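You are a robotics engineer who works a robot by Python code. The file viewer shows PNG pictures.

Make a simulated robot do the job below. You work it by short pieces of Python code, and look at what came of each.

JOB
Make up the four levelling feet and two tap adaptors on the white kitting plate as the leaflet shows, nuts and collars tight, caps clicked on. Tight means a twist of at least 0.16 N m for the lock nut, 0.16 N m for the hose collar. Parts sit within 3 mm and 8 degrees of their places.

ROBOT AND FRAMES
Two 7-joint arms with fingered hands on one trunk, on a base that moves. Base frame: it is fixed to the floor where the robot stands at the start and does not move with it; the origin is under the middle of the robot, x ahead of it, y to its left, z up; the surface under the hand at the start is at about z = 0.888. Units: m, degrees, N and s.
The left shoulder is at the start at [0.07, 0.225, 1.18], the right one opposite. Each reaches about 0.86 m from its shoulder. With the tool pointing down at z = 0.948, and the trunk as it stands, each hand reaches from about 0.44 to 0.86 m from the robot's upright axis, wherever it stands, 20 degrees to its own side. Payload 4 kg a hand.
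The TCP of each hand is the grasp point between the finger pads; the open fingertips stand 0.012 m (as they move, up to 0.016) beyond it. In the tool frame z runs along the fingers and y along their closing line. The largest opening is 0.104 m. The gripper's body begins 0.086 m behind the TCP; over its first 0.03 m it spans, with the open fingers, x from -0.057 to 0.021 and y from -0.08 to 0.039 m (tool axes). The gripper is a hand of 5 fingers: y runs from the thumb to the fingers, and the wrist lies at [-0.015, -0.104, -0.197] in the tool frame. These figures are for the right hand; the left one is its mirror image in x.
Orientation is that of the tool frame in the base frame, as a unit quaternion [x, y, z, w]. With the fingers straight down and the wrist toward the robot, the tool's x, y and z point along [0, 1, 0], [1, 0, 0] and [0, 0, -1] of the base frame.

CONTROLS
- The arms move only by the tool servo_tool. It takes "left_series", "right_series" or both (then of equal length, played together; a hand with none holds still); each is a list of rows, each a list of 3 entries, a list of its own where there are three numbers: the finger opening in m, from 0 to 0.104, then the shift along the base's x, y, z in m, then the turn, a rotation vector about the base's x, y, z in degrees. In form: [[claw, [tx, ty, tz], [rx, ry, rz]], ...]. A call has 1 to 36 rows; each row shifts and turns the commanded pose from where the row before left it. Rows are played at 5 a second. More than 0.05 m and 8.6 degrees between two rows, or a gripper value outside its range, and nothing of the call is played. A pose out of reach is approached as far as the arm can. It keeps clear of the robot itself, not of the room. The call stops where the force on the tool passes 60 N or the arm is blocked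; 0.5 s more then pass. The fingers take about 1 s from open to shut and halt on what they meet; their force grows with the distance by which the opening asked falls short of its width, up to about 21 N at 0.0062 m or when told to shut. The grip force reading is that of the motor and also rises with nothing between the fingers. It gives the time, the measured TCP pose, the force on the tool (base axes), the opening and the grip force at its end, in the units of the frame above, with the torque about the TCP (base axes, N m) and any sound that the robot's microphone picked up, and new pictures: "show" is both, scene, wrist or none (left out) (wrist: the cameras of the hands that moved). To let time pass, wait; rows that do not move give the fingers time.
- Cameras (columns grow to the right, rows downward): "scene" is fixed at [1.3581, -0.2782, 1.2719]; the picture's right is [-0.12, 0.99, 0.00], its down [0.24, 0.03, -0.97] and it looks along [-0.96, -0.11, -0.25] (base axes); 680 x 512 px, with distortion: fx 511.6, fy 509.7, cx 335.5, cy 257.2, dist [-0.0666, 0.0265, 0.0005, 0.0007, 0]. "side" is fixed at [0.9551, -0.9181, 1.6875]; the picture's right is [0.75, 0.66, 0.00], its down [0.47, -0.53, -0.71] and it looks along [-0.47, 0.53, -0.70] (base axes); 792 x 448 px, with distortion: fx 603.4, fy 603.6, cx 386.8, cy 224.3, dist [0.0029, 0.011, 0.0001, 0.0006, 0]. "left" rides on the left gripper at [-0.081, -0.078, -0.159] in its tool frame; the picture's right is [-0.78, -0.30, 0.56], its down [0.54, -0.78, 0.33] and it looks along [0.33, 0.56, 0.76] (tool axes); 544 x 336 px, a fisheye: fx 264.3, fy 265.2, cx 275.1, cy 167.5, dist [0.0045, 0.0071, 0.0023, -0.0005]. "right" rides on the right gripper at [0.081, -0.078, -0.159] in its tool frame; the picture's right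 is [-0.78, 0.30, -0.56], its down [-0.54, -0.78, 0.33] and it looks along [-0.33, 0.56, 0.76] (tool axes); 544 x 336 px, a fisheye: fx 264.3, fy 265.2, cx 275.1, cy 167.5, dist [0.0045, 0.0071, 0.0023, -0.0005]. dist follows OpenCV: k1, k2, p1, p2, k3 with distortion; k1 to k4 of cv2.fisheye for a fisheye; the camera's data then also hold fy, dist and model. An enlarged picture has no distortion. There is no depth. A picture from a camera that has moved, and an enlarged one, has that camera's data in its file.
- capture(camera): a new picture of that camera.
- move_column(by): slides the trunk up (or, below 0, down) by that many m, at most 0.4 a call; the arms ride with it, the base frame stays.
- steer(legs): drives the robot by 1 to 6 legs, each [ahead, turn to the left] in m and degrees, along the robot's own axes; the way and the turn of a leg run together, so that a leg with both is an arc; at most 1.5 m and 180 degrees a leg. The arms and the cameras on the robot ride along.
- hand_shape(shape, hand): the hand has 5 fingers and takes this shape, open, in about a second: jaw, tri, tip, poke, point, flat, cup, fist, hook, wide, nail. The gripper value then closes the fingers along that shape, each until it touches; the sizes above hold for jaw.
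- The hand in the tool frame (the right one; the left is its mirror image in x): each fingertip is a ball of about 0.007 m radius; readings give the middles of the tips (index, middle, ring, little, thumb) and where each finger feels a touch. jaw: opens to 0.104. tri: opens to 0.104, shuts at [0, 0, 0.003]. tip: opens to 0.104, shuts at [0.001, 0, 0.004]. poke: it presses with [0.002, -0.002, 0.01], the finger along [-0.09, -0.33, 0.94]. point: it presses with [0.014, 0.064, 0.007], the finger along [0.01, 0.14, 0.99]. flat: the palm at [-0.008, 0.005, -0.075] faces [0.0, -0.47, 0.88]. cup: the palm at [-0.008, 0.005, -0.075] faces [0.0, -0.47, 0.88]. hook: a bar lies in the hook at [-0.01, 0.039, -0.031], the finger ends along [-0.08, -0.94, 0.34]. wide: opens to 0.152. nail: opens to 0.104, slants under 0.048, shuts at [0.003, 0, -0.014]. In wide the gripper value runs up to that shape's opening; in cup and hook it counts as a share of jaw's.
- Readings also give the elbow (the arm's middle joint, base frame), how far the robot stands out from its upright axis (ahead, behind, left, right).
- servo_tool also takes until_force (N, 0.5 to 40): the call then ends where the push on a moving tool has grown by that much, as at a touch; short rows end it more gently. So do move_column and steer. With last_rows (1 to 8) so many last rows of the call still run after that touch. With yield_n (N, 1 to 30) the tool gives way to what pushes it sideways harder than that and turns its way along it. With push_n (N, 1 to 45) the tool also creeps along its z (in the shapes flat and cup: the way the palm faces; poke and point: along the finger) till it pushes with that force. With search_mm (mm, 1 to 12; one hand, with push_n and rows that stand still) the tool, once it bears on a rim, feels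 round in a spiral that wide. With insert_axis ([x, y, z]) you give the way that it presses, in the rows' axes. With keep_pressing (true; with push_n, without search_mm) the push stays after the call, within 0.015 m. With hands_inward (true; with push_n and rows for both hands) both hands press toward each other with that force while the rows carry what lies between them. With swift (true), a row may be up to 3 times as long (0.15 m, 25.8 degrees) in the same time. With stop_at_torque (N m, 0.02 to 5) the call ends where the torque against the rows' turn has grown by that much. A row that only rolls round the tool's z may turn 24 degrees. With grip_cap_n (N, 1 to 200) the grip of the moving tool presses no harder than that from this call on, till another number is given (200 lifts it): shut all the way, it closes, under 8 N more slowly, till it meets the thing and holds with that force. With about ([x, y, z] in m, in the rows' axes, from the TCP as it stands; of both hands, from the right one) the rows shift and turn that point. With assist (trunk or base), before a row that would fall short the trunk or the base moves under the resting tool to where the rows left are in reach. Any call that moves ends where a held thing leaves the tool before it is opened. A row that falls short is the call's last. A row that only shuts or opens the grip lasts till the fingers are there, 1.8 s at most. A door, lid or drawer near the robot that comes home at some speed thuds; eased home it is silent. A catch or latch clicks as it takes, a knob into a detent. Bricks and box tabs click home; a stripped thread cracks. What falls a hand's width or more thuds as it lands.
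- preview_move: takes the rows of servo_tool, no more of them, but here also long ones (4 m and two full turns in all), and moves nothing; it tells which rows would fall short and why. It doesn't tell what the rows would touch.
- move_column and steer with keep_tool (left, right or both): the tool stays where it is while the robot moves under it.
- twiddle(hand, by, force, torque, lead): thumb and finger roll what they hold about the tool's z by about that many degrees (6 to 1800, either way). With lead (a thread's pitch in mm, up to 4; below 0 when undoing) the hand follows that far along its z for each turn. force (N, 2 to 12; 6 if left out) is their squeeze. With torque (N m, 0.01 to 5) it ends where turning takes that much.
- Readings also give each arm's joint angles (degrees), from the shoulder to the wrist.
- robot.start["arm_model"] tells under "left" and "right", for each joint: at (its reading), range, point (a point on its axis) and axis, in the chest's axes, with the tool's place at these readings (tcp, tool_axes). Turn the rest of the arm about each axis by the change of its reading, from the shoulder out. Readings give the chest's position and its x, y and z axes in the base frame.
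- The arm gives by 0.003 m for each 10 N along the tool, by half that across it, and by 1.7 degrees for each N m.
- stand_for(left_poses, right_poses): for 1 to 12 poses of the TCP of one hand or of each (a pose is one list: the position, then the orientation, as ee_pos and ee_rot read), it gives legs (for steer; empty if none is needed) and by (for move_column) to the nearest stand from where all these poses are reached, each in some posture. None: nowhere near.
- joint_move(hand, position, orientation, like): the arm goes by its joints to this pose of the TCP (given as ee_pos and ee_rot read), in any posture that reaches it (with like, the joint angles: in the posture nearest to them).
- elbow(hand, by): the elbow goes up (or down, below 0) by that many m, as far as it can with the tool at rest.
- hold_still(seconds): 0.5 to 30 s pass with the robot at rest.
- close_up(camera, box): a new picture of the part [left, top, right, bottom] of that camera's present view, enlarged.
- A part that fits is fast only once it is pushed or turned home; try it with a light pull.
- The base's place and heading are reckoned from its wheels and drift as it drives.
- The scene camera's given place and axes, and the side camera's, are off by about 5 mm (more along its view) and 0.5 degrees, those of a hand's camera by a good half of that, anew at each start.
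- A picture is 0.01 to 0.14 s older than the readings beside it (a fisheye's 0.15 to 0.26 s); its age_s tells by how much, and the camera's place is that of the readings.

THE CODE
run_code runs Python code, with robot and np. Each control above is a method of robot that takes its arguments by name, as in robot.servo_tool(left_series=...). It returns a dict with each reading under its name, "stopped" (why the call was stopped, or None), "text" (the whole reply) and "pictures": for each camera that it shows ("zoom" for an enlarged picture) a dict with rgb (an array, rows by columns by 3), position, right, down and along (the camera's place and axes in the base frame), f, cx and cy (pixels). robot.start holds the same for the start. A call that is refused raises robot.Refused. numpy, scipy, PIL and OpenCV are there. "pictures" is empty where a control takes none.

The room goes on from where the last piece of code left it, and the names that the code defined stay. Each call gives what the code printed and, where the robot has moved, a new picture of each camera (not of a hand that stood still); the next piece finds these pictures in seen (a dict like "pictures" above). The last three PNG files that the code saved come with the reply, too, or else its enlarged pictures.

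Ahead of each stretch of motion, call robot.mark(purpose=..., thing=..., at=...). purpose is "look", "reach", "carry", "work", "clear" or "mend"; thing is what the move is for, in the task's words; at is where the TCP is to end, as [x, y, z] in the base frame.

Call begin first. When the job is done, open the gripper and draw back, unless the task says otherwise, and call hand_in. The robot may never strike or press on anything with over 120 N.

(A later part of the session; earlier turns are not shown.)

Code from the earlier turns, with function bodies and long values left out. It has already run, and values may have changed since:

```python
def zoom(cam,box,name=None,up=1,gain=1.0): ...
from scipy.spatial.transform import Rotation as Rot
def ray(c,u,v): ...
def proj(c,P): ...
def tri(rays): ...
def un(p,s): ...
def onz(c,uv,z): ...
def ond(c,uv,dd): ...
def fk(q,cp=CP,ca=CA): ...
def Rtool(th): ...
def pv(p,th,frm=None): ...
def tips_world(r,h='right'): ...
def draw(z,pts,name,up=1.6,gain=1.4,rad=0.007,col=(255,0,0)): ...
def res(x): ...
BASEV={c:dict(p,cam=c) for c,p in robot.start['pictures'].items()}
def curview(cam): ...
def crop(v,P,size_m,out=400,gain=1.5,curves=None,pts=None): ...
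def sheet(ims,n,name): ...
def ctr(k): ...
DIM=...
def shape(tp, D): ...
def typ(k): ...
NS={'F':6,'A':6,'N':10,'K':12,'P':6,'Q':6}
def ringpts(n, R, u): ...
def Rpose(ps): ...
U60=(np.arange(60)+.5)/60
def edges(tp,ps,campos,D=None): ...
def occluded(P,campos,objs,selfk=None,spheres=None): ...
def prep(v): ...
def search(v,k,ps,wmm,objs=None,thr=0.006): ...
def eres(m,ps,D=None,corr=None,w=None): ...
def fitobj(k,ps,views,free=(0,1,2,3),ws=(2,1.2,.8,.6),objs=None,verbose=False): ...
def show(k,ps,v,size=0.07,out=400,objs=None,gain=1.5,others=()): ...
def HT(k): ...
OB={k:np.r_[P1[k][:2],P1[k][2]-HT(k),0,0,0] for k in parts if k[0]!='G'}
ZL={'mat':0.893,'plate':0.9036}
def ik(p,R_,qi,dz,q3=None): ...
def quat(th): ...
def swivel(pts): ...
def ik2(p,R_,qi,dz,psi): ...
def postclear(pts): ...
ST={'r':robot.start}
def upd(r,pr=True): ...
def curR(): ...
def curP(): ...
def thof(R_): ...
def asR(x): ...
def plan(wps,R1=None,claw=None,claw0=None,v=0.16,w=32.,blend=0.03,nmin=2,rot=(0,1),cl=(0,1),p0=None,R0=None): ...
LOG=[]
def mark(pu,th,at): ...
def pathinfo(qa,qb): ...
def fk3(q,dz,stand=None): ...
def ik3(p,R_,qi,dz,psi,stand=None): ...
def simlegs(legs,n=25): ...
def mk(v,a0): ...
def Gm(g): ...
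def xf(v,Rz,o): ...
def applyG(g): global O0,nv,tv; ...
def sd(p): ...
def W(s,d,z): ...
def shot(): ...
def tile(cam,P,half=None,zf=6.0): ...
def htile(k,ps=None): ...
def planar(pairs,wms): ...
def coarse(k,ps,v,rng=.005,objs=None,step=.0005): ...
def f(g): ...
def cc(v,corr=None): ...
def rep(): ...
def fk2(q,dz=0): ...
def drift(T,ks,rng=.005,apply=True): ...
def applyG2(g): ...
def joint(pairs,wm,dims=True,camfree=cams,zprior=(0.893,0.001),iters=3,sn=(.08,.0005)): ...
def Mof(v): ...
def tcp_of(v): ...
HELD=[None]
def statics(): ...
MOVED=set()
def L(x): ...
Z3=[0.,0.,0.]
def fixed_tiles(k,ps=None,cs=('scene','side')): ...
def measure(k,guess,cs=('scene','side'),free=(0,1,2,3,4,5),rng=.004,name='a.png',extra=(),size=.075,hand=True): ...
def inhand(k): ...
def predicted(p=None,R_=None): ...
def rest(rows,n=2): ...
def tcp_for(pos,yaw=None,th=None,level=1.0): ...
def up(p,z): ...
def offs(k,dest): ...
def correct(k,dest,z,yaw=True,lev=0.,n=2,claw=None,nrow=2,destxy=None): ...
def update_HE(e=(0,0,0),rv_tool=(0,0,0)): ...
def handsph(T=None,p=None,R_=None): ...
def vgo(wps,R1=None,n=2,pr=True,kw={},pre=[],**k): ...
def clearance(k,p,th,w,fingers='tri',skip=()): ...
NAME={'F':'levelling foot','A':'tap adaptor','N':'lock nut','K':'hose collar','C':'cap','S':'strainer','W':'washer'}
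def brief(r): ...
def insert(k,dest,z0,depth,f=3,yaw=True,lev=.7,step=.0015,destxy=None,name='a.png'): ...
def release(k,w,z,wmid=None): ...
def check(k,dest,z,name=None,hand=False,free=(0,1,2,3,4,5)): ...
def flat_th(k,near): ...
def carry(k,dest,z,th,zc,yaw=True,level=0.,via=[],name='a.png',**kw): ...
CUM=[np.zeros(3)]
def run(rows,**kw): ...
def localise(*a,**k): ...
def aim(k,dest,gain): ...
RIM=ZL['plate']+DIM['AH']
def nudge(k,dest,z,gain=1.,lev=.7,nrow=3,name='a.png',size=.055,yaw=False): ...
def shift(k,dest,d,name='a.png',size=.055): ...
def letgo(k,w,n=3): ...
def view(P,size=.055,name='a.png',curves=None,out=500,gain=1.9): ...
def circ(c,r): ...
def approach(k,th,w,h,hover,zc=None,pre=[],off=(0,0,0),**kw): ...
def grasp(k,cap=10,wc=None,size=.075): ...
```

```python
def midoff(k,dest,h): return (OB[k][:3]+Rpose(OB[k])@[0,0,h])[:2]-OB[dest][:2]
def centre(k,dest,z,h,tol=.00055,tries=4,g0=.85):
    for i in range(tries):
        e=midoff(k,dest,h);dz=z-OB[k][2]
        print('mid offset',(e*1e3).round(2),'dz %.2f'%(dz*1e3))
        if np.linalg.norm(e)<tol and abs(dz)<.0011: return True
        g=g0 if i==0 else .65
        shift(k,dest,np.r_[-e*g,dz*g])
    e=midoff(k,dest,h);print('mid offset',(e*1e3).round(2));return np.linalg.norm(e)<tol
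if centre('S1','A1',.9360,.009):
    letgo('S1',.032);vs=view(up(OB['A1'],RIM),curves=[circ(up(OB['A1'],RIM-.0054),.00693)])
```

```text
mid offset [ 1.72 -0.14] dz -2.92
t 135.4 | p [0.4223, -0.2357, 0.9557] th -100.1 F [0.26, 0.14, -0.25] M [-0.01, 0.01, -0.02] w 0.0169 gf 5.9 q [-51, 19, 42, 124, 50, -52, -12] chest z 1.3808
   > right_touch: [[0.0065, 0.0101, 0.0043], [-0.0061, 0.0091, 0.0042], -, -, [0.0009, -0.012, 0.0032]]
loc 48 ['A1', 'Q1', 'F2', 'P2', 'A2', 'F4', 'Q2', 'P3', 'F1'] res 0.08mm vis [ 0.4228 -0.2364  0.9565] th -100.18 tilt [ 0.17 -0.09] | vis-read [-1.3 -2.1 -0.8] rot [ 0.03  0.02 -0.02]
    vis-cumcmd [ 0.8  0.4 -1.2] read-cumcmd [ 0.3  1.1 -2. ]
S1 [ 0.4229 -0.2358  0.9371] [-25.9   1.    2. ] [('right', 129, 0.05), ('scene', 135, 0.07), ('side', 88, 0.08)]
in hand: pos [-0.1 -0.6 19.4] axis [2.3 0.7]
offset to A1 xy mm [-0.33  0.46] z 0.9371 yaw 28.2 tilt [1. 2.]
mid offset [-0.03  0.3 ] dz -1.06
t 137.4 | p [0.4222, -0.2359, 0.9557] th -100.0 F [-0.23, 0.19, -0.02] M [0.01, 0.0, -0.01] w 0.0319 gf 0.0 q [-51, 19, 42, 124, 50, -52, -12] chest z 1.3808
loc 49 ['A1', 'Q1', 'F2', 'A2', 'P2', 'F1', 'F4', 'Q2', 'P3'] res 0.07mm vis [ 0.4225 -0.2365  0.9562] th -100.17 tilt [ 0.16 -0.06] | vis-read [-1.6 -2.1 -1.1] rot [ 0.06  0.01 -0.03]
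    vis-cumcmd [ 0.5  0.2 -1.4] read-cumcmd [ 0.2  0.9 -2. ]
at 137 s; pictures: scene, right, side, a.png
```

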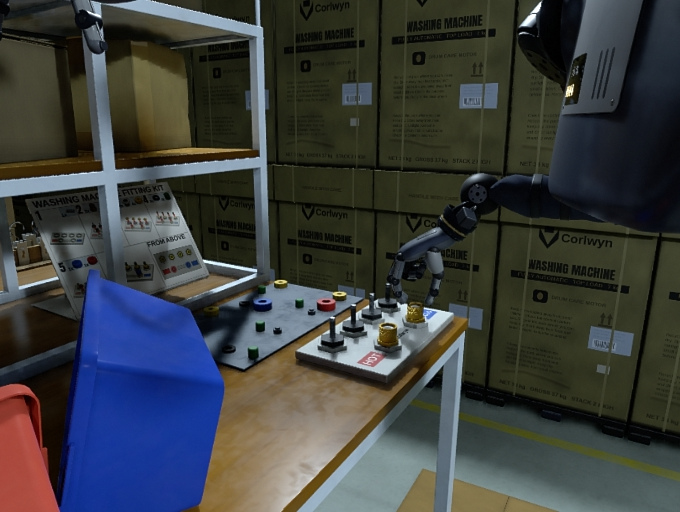

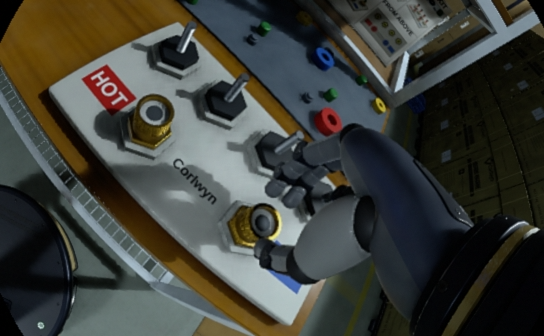

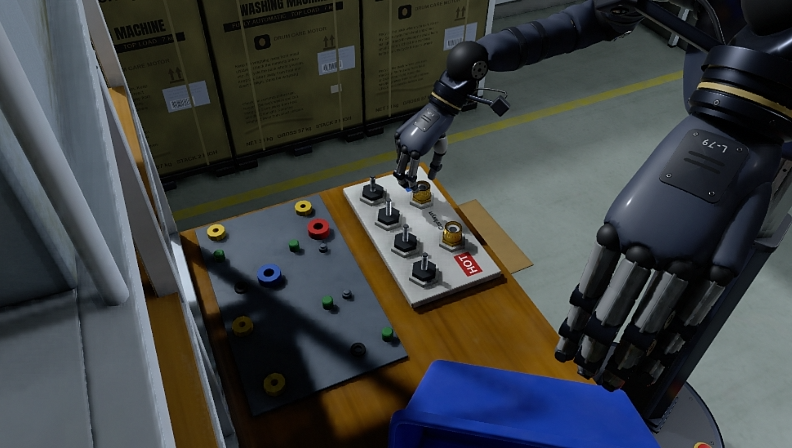

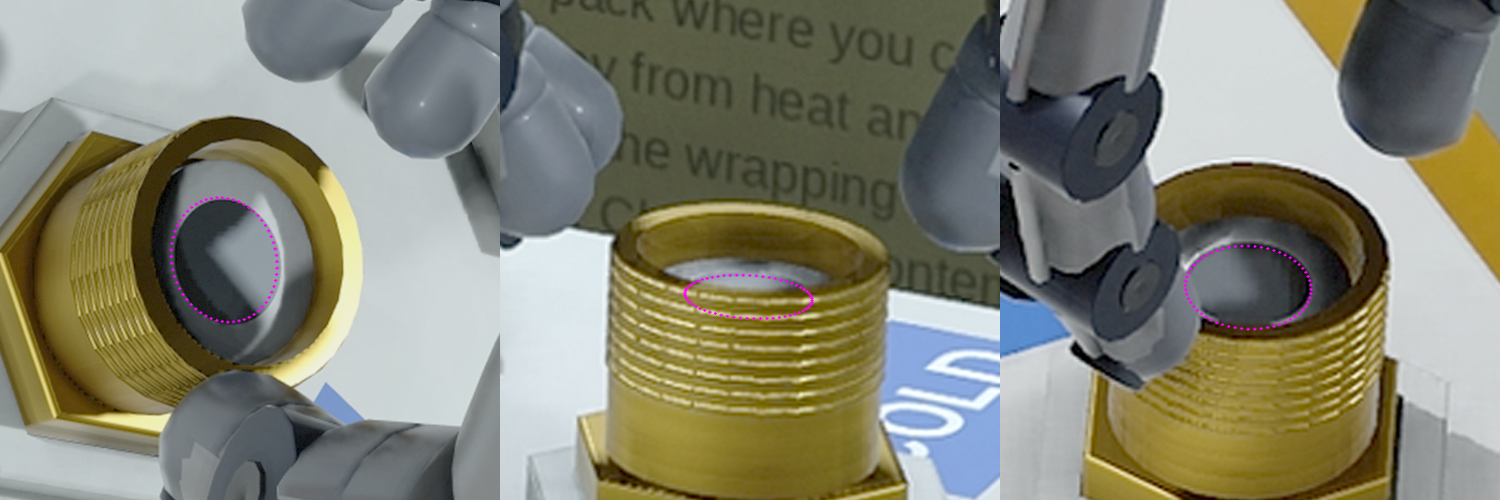

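```python
del OB['S1'];MOVED.discard('S1')
mark('reach','lock nut',OB['N1'][:3]+[0,0,.0135])
p_=up(ST['vp'],.985);q_=up(OB['N1'],.975)*.7+p_*.3
run(plan([p_,q_],p0=ST['vp'],R0=ST['vR'],v=.18,claw=.05),pr=False);R_=ST['vR0']
r=upd(robot.hand_shape(shape='tip',hand='right'));ST['claw']=.102;print(r['right_fingertips'])
ST['vp'],ST['vR']=q_,R_
def nflat(k,near): 
    st=360/NS[typ(k)];return (np.degrees(OB[k][3])+st/2-near+st/2)%st-st/2+near
print([(k,nflat(k,-105)) for k in['N1','N2','N3','N4']])
approach('N1',nflat('N1',-105),.046,.0138,.016,v=.15)
print(ST['r']['right_fingertips']);view(OB['N1'][:3]+[0,0,.03],.12)
```

```text
t 140.4 | p [0.3118, -0.3485, 0.9778] th -100.1 F [1.3, 0.4, -1.3] M [-0.01, 0.03, 0.03] w 0.0986 gf 0.1 q [-33, 41, 40, 101, 57, -57, -12] chest z 1.3808
[[-0.0002, 0.0579, 0.0012], [-0.0086, -0.0038, -0.0431], [-0.0257, -0.0072, -0.0549], [-0.036, -0.0075, -0.0612], [0.0005, -0.0587, 0.0021]]
[('N1', np.float64(-117.23658818831109)), ('N2', np.float64(-89.2903127770831)), ('N3', np.float64(-102.25684658258382)), ('N4', np.float64(-97.69167277766303))]
t 142.3 | p [0.264, -0.3982, 0.9234] th -116.8 F [-0.19, -0.14, -0.15] M [-0.01, 0.04, 0.0] w 0.0451 gf 0.1 q [-16, 41, 28, 84, 41, -52, 3] chest z 1.3808
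loc 50 ['N1', 'R', 'C1', 'N2', 'B', 'C2', 'W1', 'C3'] res 0.05mm vis [ 0.2641 -0.3996  0.9234] th -116.99 tilt [-0.44  0.14] | vis-read [-1.4 -1.2  0.3] rot [-0.05 -0.04  0.05]
    vis-cumcmd [-0.9 -2.1 -0.9] read-cumcmd [-1.  -0.8 -0.9]
hover err [-1.4 -2.4  0.5]
[[-0.0003, 0.0296, 0.0043], [-0.0088, -0.0041, -0.0465], [-0.0248, -0.008, -0.0561], [-0.036, -0.0075, -0.0612], [-0.0001, -0.0298, 0.0032]]
at 142 s; pictures: scene, right, side, a.png
```

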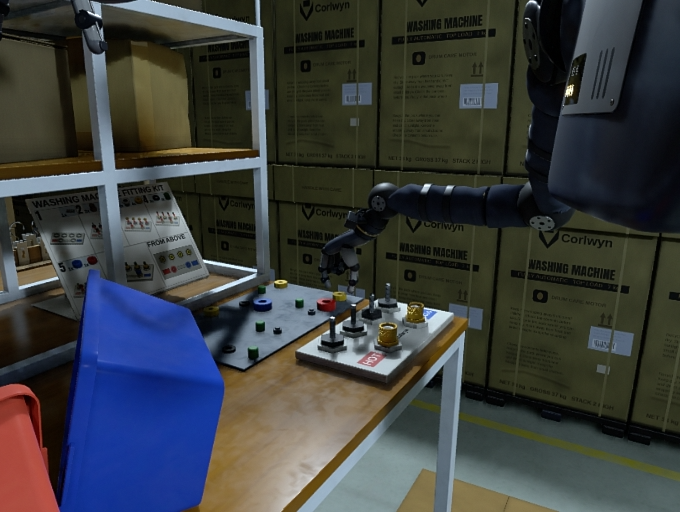

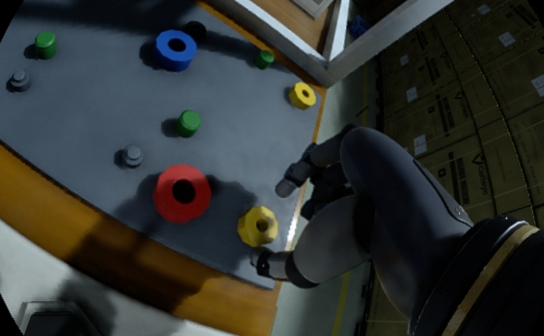

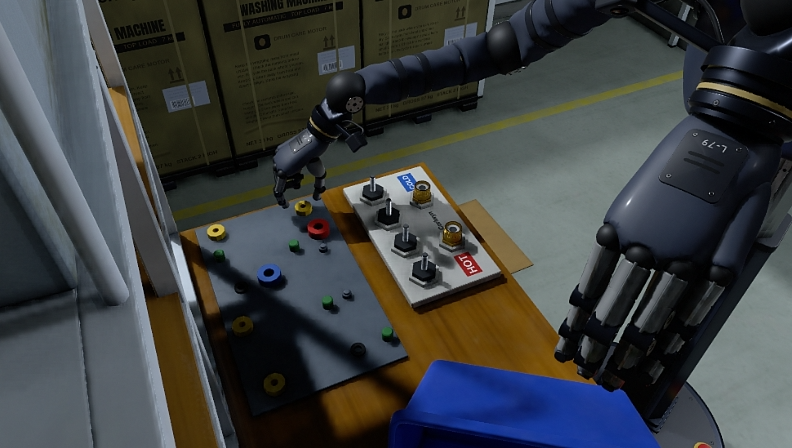

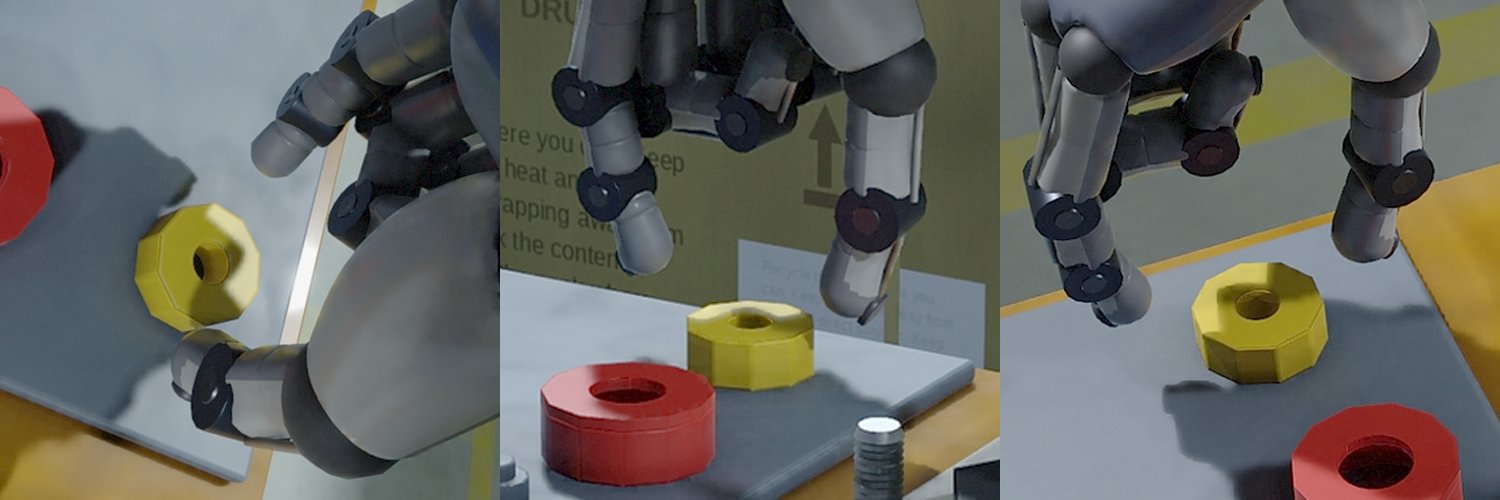

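```python
ST['tgt'][2]=ZL['mat']+.0132
grasp('N1',cap=8,wc=.036,size=.06)
assert np.abs(ST['ih'][0][:2]).max()<.003 and np.abs(np.degrees(ST['ih'][1][:2,2])).max()<4
STUD=ZL['plate']+DIM['FH']
carry('N1','F1',STUD+.003,-100,.982,yaw=False,v=.15,blend=.02)
```

```text
t 144.6 | p [0.266, -0.3955, 0.9068] th -116.8 F [0.19, 0.17, -0.04] M [0.03, 0.01, 0.01] w 0.0311 gf 8.1 q [-16, 40, 27, 82, 40, -49, 2] chest z 1.3808
   > right_touch: [[-0.0008, 0.0143, 0.0033], -, -, -, [0.0013, -0.0171, 0.0021]]
[[0.001, 0.0212, 0.0048], [-0.0083, -0.0037, -0.0482], [-0.0248, -0.008, -0.0561], [-0.0369, -0.0079, -0.0621], [0.0004, -0.0232, 0.0028]]
loc 51 ['R', 'C1', 'N2', 'B', 'C2', 'W1', 'C3'] res 0.05mm vis [ 0.2657 -0.3968  0.9067] th -116.98 tilt [-0.45  0.1 ] | vis-read [-2.6 -0.8 -1.5] rot [-0.03 -0.08 -0.09]
    vis-cumcmd [-0.3 -1.  -0.7] read-cumcmd [ 0.   0.3 -0.6]
grasp err [0.2 0.4 0.4]
N1 [ 0.266  -0.3962  0.8931] [ 8.4 -0.  -0.4] [('right', 137, 0.09), ('scene', 135, 0.16), ('side', 156, 0.17)]
in hand: pos [ 0.2 -0.6 13.6] axis [-0.8  0.3]
t 147.3 | p [0.3466, -0.2887, 0.9737] th -100.1 F [0.11, -0.28, -0.12] M [0.01, 0.02, 0.04] w 0.0316 gf 3.8 q [-42, 32, 45, 112, 57, -56, -13] chest z 1.3808
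   > right_touch: [[0.0017, 0.0158, 0.004], -, -, -, [0.0016, -0.016, 0.0035]]
loc 52 ['F1', 'P1', 'F2', 'P2', 'A1', 'Q1', 'R', 'F4', 'P3'] res 0.07mm vis [ 0.3467 -0.2898  0.9736] th -100.26 tilt [ 0.44 -0.06] | vis-read [-0.5 -1.2 -0.5] rot [-0.1  -0.03  0.06]
    vis-cumcmd [ 0.5 -0.6 -0.6] read-cumcmd [ 0.3  0.5 -0.5]
N1 [ 0.3473 -0.2896  0.9597] [24.6 -0.3 -1.3] [('right', 139, 0.08), ('scene', 157, 0.11), ('side', 137, 0.09)]
in hand: pos [ 0.4 -0.2 13.9] axis [-0.9 -0.1]
offset to F1 xy mm [ 1.04 -0.05] z 0.9597 yaw 18.8 tilt [-0.3 -1.3]
at 147 s; pictures: scene, right, side, a.png
```

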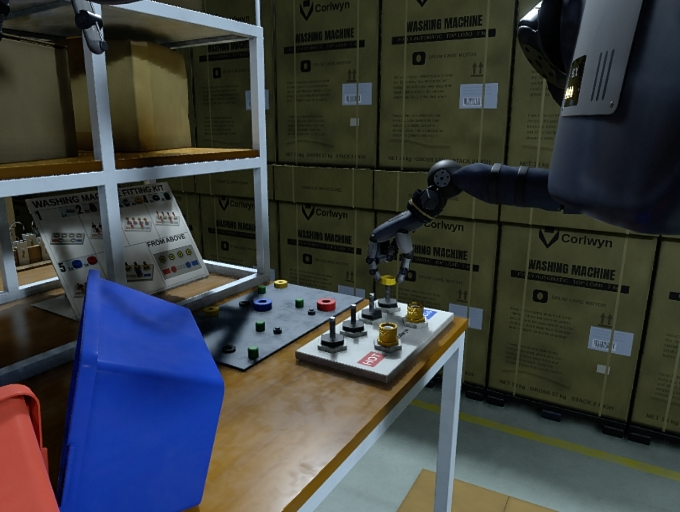

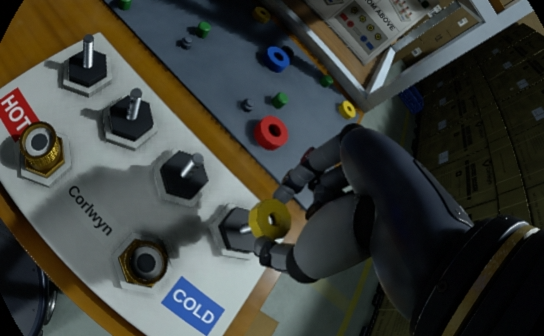

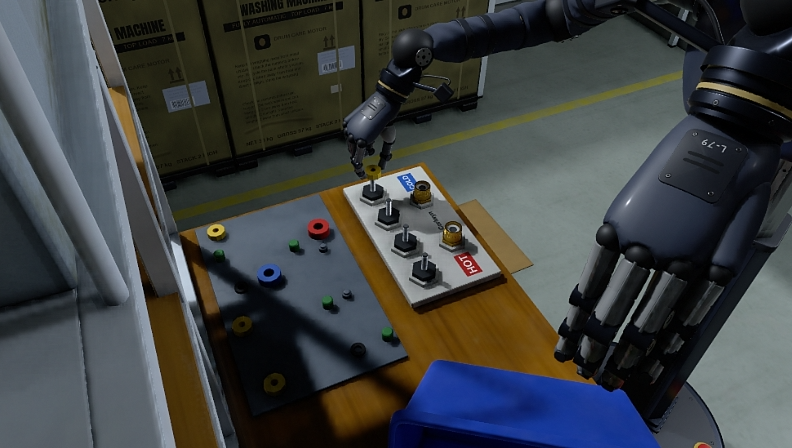

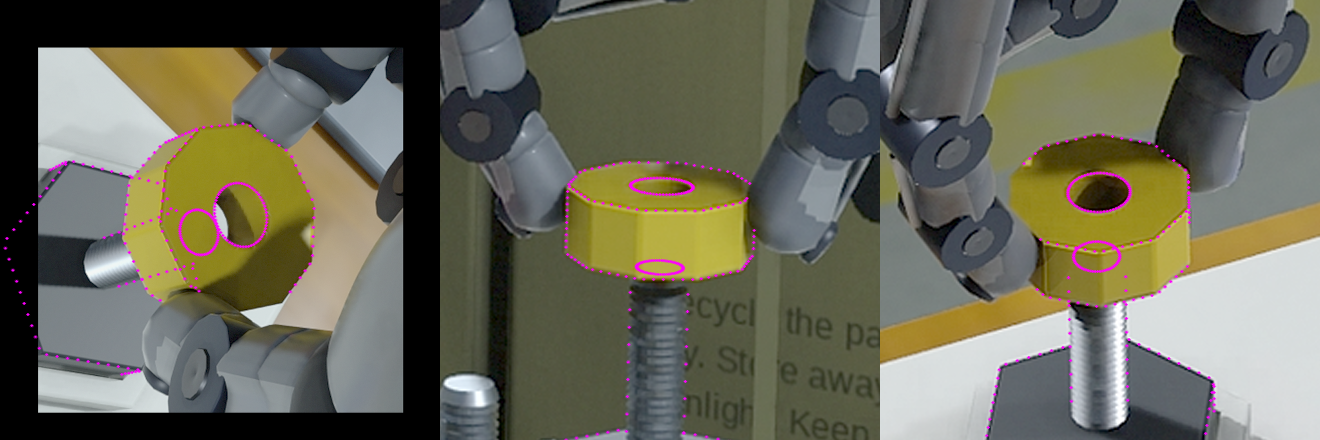

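```python
def lower(k,dest,total,f=2.5,gain=.85,fine=.008,step=.003,h=0.,name='a.png',size=.06):
    e=midoff(k,dest,h);c=ST['claw'];n1=int(round(fine/.0014));n2=max(0,int(np.ceil((total-fine)/step)))
    rows=[[c,L(np.r_[-e*gain/2,-.0003]),Z3]]*2+[[c,[0,0,-fine/n1],Z3]]*n1+[[c,[0,0,-(total-fine)/max(n2,1)],Z3]]*n2+[[c,Z3,Z3]]*2
    r=run(rows,until_force=f);localise();measure(k,predicted(),extra=[dest],rng=.003,name=name,size=size);inhand(k);offs(k,dest);return r
lower('N1','F1',.039)
```

```text
t 149.2 | p [0.3456, -0.2885, 0.9709] th -100.1 F [-0.7, -0.4, 1.9] M [-0.02, -0.02, 0.0] w 0.0302 gf 5.1 q [-42, 32, 45, 111, 57, -56, -13] chest z 1.3807
   > right_touch: [[0.0009, 0.0166, 0.0046], -, -, -, [0.001, -0.0163, 0.0032]]
   > stopped in row 7 (right hand): the force on the tool changed by as much as was asked; the commanded pose now lies on the row's line, as far along as the tool got
loc 53 ['F1', 'P1', 'F2', 'P2', 'A1', 'Q1', 'R', 'F4', 'P3'] res 0.06mm vis [ 0.346  -0.2885  0.9699] th -100.30 tilt [ 0.45 -0.12] | vis-read [-0.5 -0.6  0.7] rot [-0.15  0.06 -0.06]
    vis-cumcmd [0. 0. 0.] read-cumcmd [-0.4 -0.   1. ]
N1 [ 0.3463 -0.2884  0.9562] [24.1 -0.7 -1.4] [('right', 136, 0.06), ('scene', 154, 0.13), ('side', 136, 0.06)]
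in hand: pos [ 0.1 -0.1 13.7] axis [-1.  -0.4]
offset to F1 xy mm [0.01 1.2 ] z 0.9562 yaw 18.3 tilt [-0.7 -1.4]
at 149 s; pictures: scene, right, side, a.png
```

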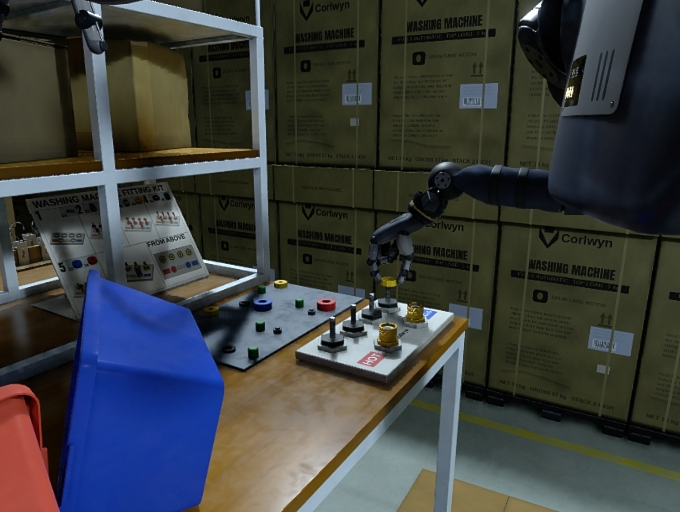

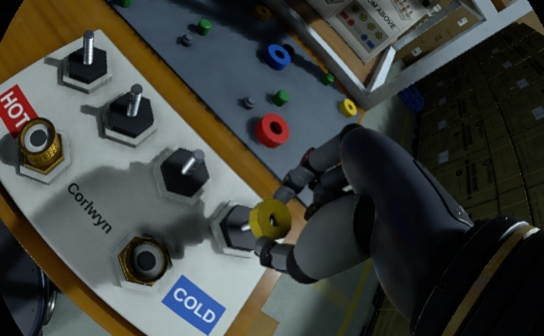

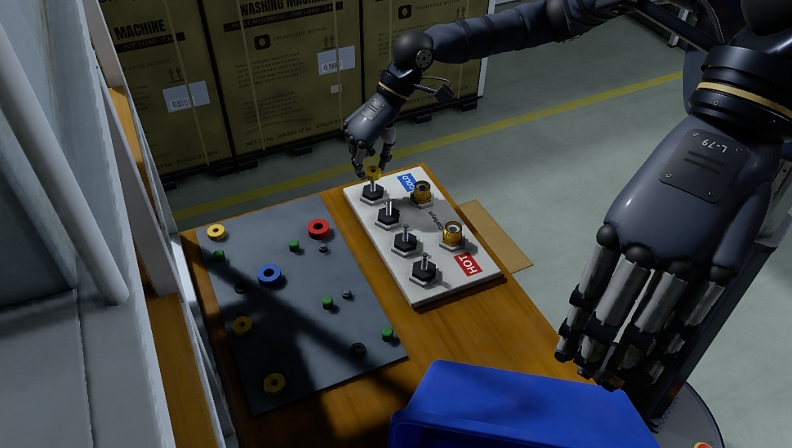

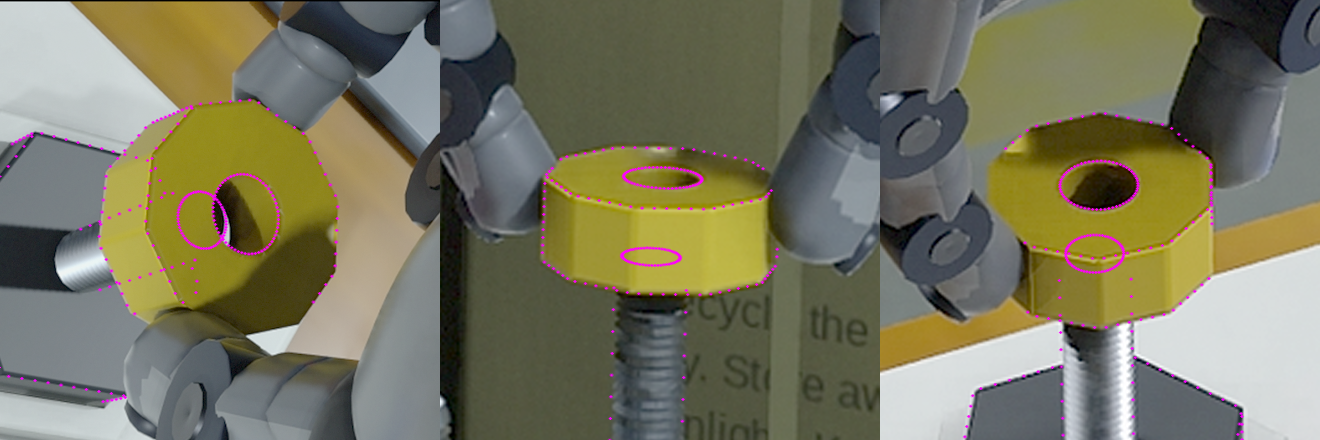

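```python
def lower(k,dest,total,f=2.5,gain=.85,fine=.008,step=.003,h=0.,name='a.png',size=.06,dz0=-.0003):
    e=midoff(k,dest,h);c=ST['claw'];n1=int(round(fine/.0014));n2=max(0,int(np.ceil((total-fine)/step)))
    rows=[[c,L(np.r_[-e*gain/2,dz0]),Z3]]*2+[[c,[0,0,-fine/n1],Z3]]*n1+[[c,[0,0,-(total-fine)/max(n2,1)],Z3]]*n2+[[c,Z3,Z3]]*2
    r=run(rows,until_force=f);localise();measure(k,predicted(),extra=[dest],rng=.003,name=name,size=size);inhand(k);offs(k,dest);return r
lower('N1','F1',.036,f=3,dz0=.0001)
```

```text
t 153.3 | p [0.3457, -0.2891, 0.9391] th -100.1 F [0.0, 1.7, 0.1] M [0.02, -0.04, -0.01] w 0.0293 gf 5.5 q [-41, 31, 41, 107, 56, -52, -16] chest z 1.3807
   > right_touch: [[0.0012, 0.0144, 0.0038], -, -, -, [0.0025, -0.0165, 0.0031]]
   > stopped in row 18 (right hand): the force on the tool changed by as much as was asked; the commanded pose now lies on the row's line, as far along as the tool got
loc 54 ['F1', 'P1', 'F2', 'P2', 'A1', 'Q1', 'R', 'F4', 'P3'] res 0.07mm vis [ 0.345  -0.2902  0.9391] th -100.31 tilt [ 0.46 -0.07] | vis-read [-2.2 -0.9 -2.2] rot [ 0.02 -0.03  0.04]
    vis-cumcmd [0. 0. 0.] read-cumcmd [ 0.7  1.1 -0. ]
N1 [ 0.3463 -0.2897  0.927 ] [25.   0.  -0.5] [('right', 92, 0.03), ('scene', 116, 0.08), ('side', 99, 0.06)]
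in hand: pos [ 1.1 -0.7 12.1] axis [0.  0.1]
offset to F1 xy mm [ 0.07 -0.07] z 0.9270 yaw 19.1 tilt [ 0.  -0.5]
at 153 s; pictures: scene, right, side, a.png
```

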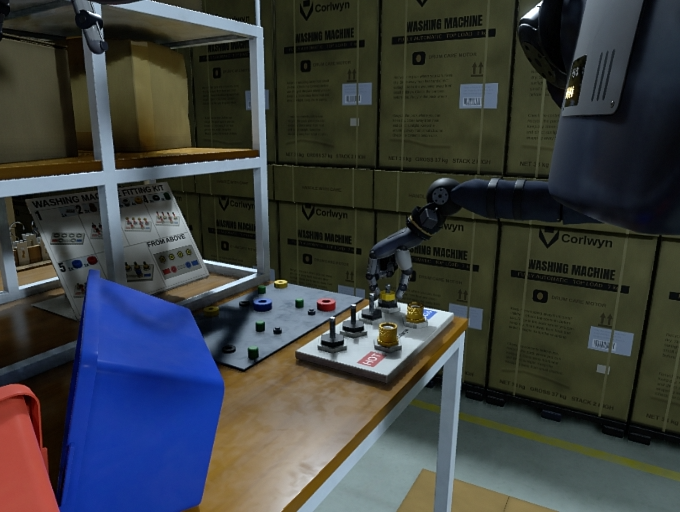

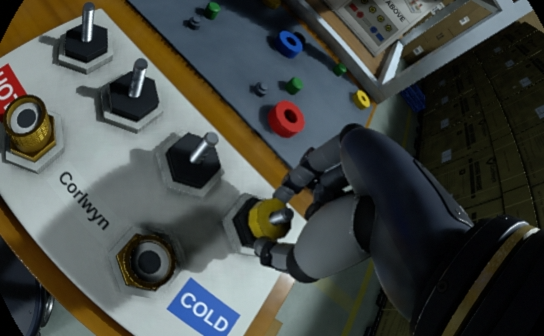

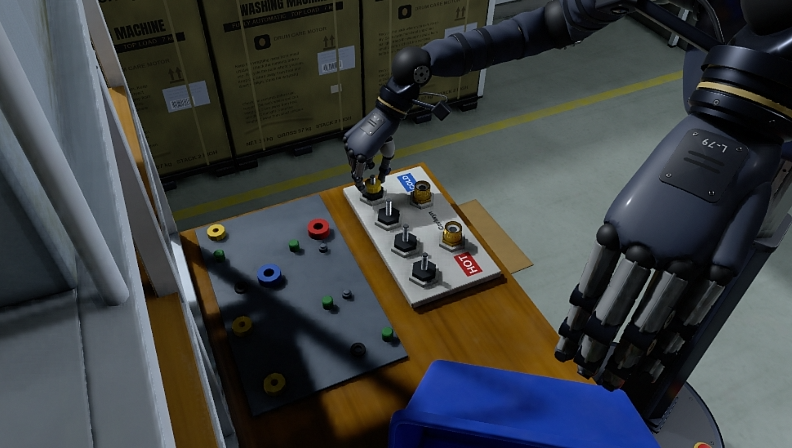

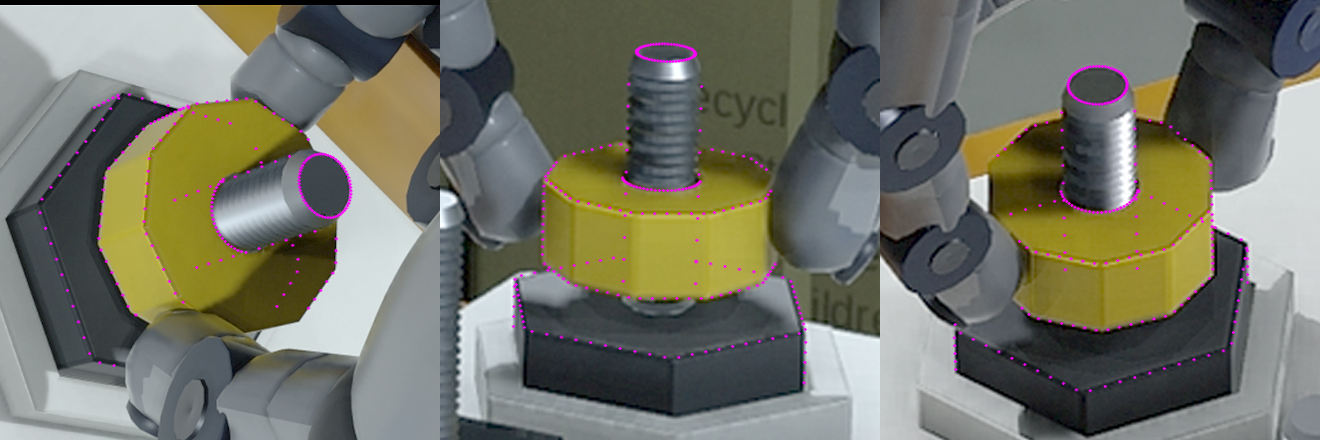

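```python
def twid(k,dest,by,lead=None,force=6,torque=None,dz=0,name='a.png'):
    mark('work',NAME[typ(k)],ST['vp']-[0,0,(lead or 0)*by/360e3]);kw=dict(hand='right',by=by,force=force)
    if lead: kw['lead']=lead
    if torque: kw['torque']=torque
    r=upd(robot.twiddle(**kw));LOG.append(r);ST['vp'],ST['vR']=curP(),curR();CUM[0]=CUM[0]*np.nan;print(r['right_fingertips'])
    localise();nutpose(k,dest,name);return r
def nutpose(k,dest,name='a.png'):
    g=OB[k].copy();g[:2]=OB[dest][:2];g[4:]=0;objs={kk:OB[kk] for kk in OB if kk!=k};z0=g[2]
    vs=[v for v in [htile(k,g)]+fixed_tiles(k,g) if v is not None];best=None
    for dz in(0,-.002,-.004,-.006):
        for y in np.linspace(0,2*np.pi/NS[typ(k)],3,endpoint=False):
            p=g.copy();p[2]+=dz;p[3]+=y;p,sc=fitobj(k,p,vs[:2],free=(0,1,2,3),ws=(1.5,.8),objs={dest:OB[dest]})
            if best is None or sc>best[1]: best=(p,sc)
    y0=OB[k][3];ps,_=fitobj(k,best[0],vs,free=(0,1,2,3,4,5),ws=(.9,.6,.45),objs=objs,verbose=True);OB[k]=ps
    print('sank %.2f mm; yaw change (mod) %.1f'%((z0-ps[2])*1e3,(np.degrees(ps[3]-y0))%(360/NS[typ(k)])));offs(k,dest);inhand(k)
    if name: sheet([show(k,ps,v,.065,440,objs,1.9) for v in vs],len(vs),name)
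r=twid('N1','F1',180,lead=2,force=6,torque=.1)
```

```text
t 166.1 | p [0.3439, -0.2907, 0.9391] th -100.2 F [-0.9, 1.1, -1.0] M [0.01, 0.02, 0.02] w 0.0312 gf 0.1 q [-40, 31, 41, 107, 56, -52, -16] chest z 1.3808
   > fingers rolled: 180.0
   > strokes: 6
[[0.0105, 0.0233, 0.0037], [-0.008, -0.0039, -0.0491], [-0.0245, -0.007, -0.0565], [-0.0365, -0.0075, -0.0641], [-0.0104, -0.0237, 0.0031]]
loc 55 ['F1', 'P1', 'F2', 'P2', 'A1', 'Q1', 'R', 'F4', 'P3'] res 0.07mm vis [ 0.3447 -0.2908  0.9386] th -100.28 tilt [ 0.42 -0.02] | vis-read [-0.7  0.  -0. ] rot [-0.02 -0.04  0.04]
    vis-cumcmd [0. 0. 0.] read-cumcmd [-0.8  0.1  0.5]
N1 [ 0.3464 -0.289   0.9261] [28.9  0.  -0.4] [('right', 124, 0.03), ('scene', 133, 0.07), ('side', 93, 0.06)]
sank 0.93 mm; yaw change (mod) 4.0
offset to F1 xy mm [0.15 0.61] z 0.9261 yaw 23.1 tilt [ 0.  -0.4]
in hand: pos [ 1.2 -2.1 12.5] axis [0. 0.]
at 166 s; pictures: scene, side, a.png
```

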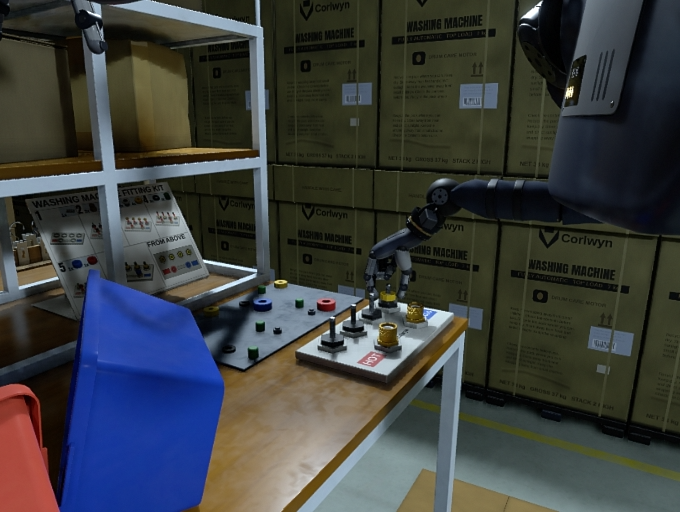

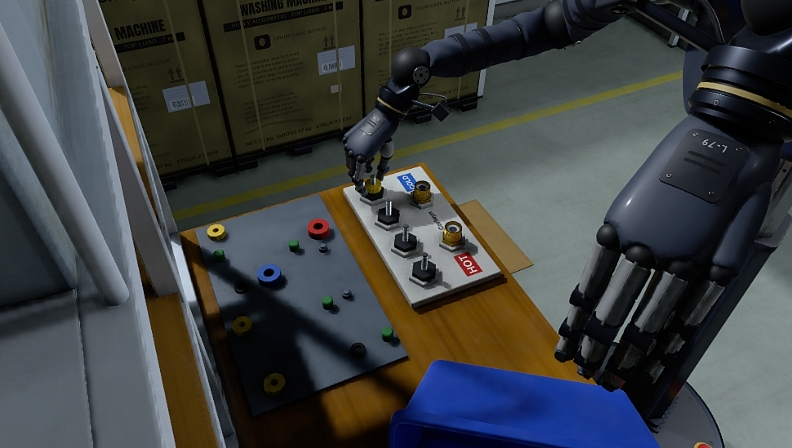

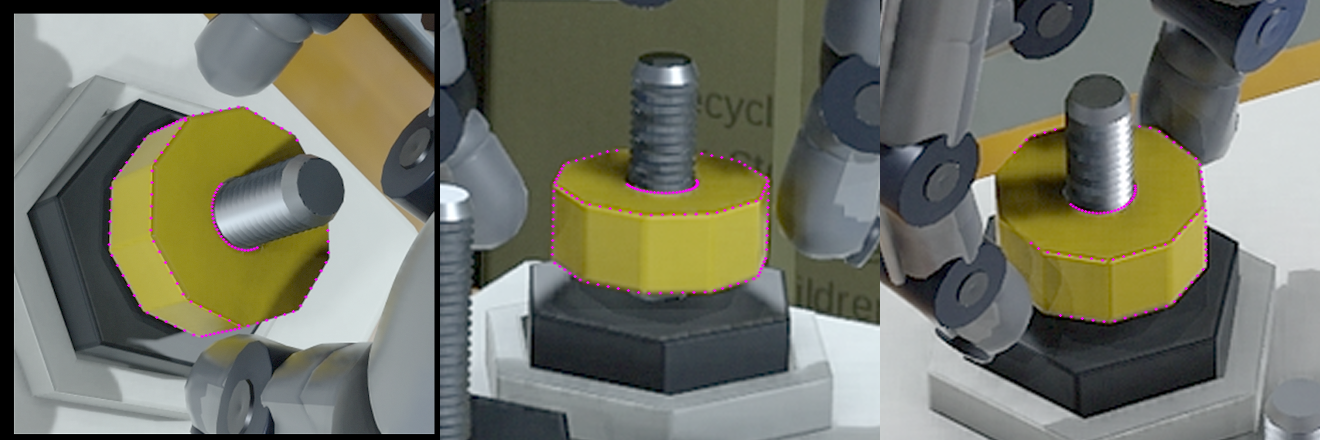

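```python
def recentre(k,dz=0.,gain=.9):
    e=OB[k][:2]-ST['vp'][:2];run(rest([[ST['r']['right_grip_width']+.004,L(np.r_[e*gain/2,dz/2]),Z3]]*2,1),check=False)
mark('work','lock nut',up(OB['N1'],.9345))
ST['claw']=.036
e=OB['N1'][:2]-ST['vp'][:2];run(rest([[.037,L(np.r_[e*.45,0]),Z3]]*2,1));print(ST['r']['right_fingertips'])
r=twid('N1','F1',840,lead=1.7,force=6,torque=.2)
```

```text
t 166.9 | p [0.3471, -0.289, 0.9378] th -100.1 F [0.0, -0.3, 0.2] M [-0.02, 0.02, 0.01] w 0.0339 gf 0.0 q [-41, 31, 41, 107, 56, -52, -16] chest z 1.3808
[[0.0001, 0.025, 0.0038], [-0.0079, -0.0038, -0.0477], [-0.0251, -0.0067, -0.055], [-0.036, -0.0083, -0.0621], [-0.0001, -0.0258, 0.0031]]
t 211.0 | p [0.3466, -0.289, 0.9355] th -100.2 F [0.02, -0.01, -0.09] M [-0.02, 0.01, -0.01] w 0.0288 gf 0.1 q [-40, 30, 41, 107, 56, -52, -16] chest z 1.3807
   > fingers rolled: 837.0
   > strokes: 21
[[0.0046, 0.0231, 0.0051], [-0.0078, -0.0028, -0.0512], [-0.0248, -0.0071, -0.0583], [-0.037, -0.0071, -0.0653], [-0.0055, -0.0232, 0.0041]]
loc 56 ['F1', 'P1', 'F2', 'P2', 'A1', 'Q1', 'R', 'F4', 'P3'] res 0.06mm vis [ 0.3472 -0.2893  0.9343] th -100.30 tilt [ 0.42 -0.04] | vis-read [-0.7 -0.5 -0.7] rot [-0.03 -0.09 -0.1 ]
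    vis-cumcmd [0. 0. 0.] read-cumcmd [-0.6  0.3  1.2]
N1 [ 0.3465 -0.289   0.9219] [36.3 -0.  -0.4] [('right', 113, 0.03), ('scene', 128, 0.06), ('side', 95, 0.05)]
sank 4.18 mm; yaw change (mod) 7.4
offset to F1 xy mm [0.28 0.63] z 0.9219 yaw -29.5 tilt [-0.  -0.4]
in hand: pos [-0.8 -0.2 12.4] axis [0.1 0. ]
at 211 s; pictures: scene, right, side, a.png
```

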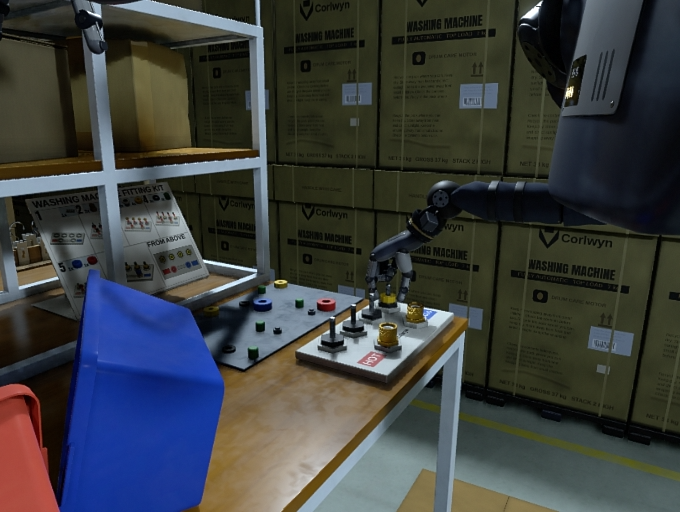

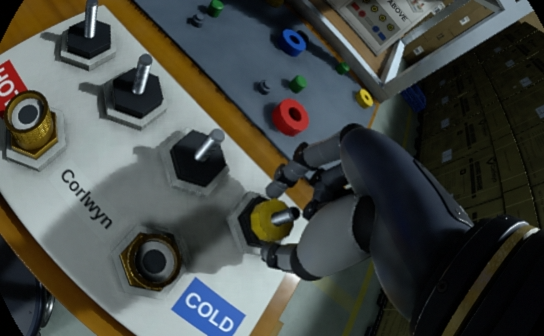

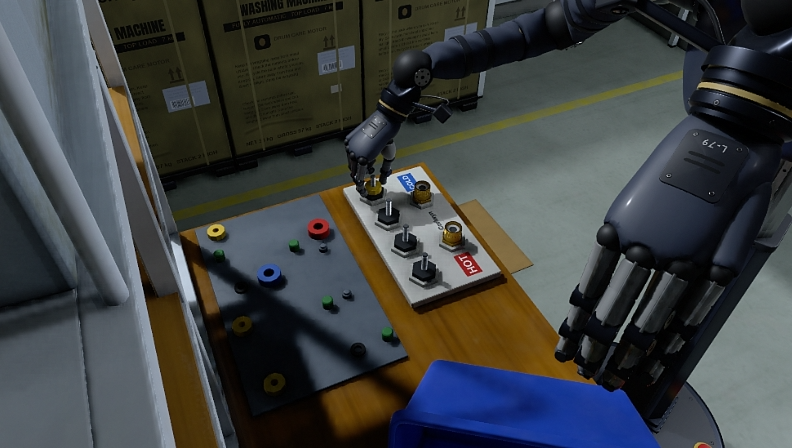

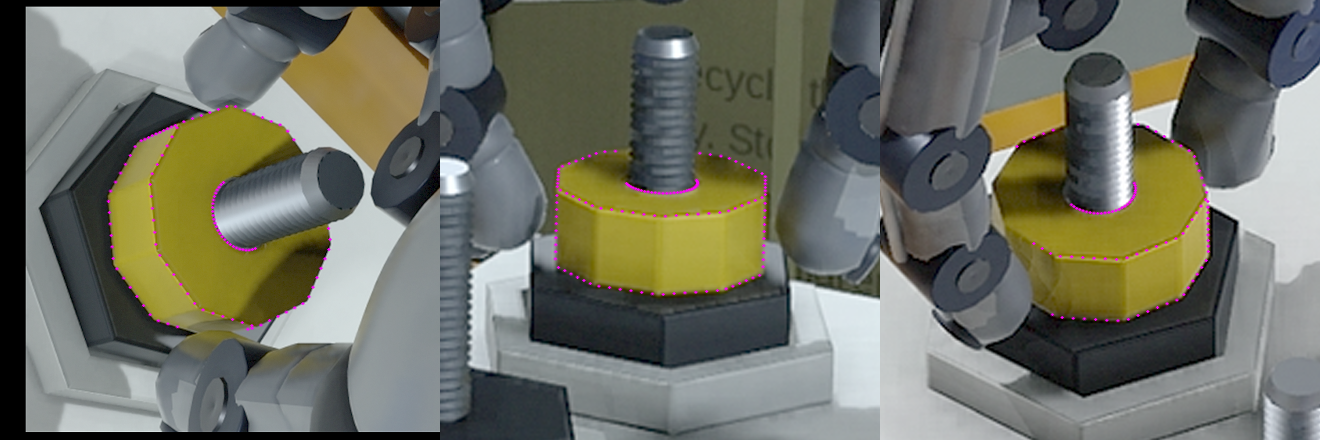

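```python
r=twid('N1','F1',360,lead=.3,force=6,torque=.22);print(r['text'][-400:])
```

```text
t 242.5 | p [0.3475, -0.2896, 0.934] th -136.3 F [0.17, 0.15, -0.01] M [-0.01, 0.02, -0.02] w 0.0379 gf 0.0 q [-28, 15, 41, 115, 18, -65, 21] chest z 1.3808
   > fingers rolled: 262.0
   > strokes: 7
   > stopped: the twist at the wrist rose to the torque asked for
[[0.0006, 0.0247, 0.0034], [-0.0083, -0.0044, -0.0478], [-0.0254, -0.0073, -0.0565], [-0.0354, -0.0082, -0.0631], [0.0003, -0.026, 0.0018]]
loc 57 ['F1', 'P1', 'F2', 'P2', 'A1', 'R', 'Q1', 'F4', 'P3'] res 0.07mm vis [ 0.3473 -0.2905  0.9338] th -136.39 tilt [ 0.68 -0.36] | vis-read [ 0.1 -0.5 -1.4] rot [-0.05 -0.12  0.05]
    vis-cumcmd [0. 0. 0.] read-cumcmd [0.2 0.9 0.2]
N1 [ 0.3466 -0.289   0.9212] [62.5 -0.2 -0.4] [('right', 101, 0.05), ('scene', 97, 0.08), ('side', 123, 0.07)]
sank 0.70 mm; yaw change (mod) 26.2
offset to F1 xy mm [0.37 0.62] z 0.9212 yaw -3.3 tilt [-0.2 -0.4]
in hand: pos [-1.8 -0.5 12.6] axis [ 0.3 -0.1]
0.6]
right_elbow: [0.5596, 0.0637, 1.0968]
trunk travel left (down, up): [-0.875, 0.065]
robot x, y, heading: [0.8866, 0.0025, -89.6]
stands out: [0.685, 0.27, 0.311, 0.603]
chest position: [0.8874, 0.0013, 1.3808]
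chest axes: [[0.0105, -0.9999, -0.0001], [0.9999, 0.0105, 0.0001], [-0.0001, -0.0001, 1.0]]
fingers rolled: 262.0
strokes: 7
stopped: the twist at the wrist rose to the torque asked for
at 243 s; pictures: scene, right, side, a.png
```

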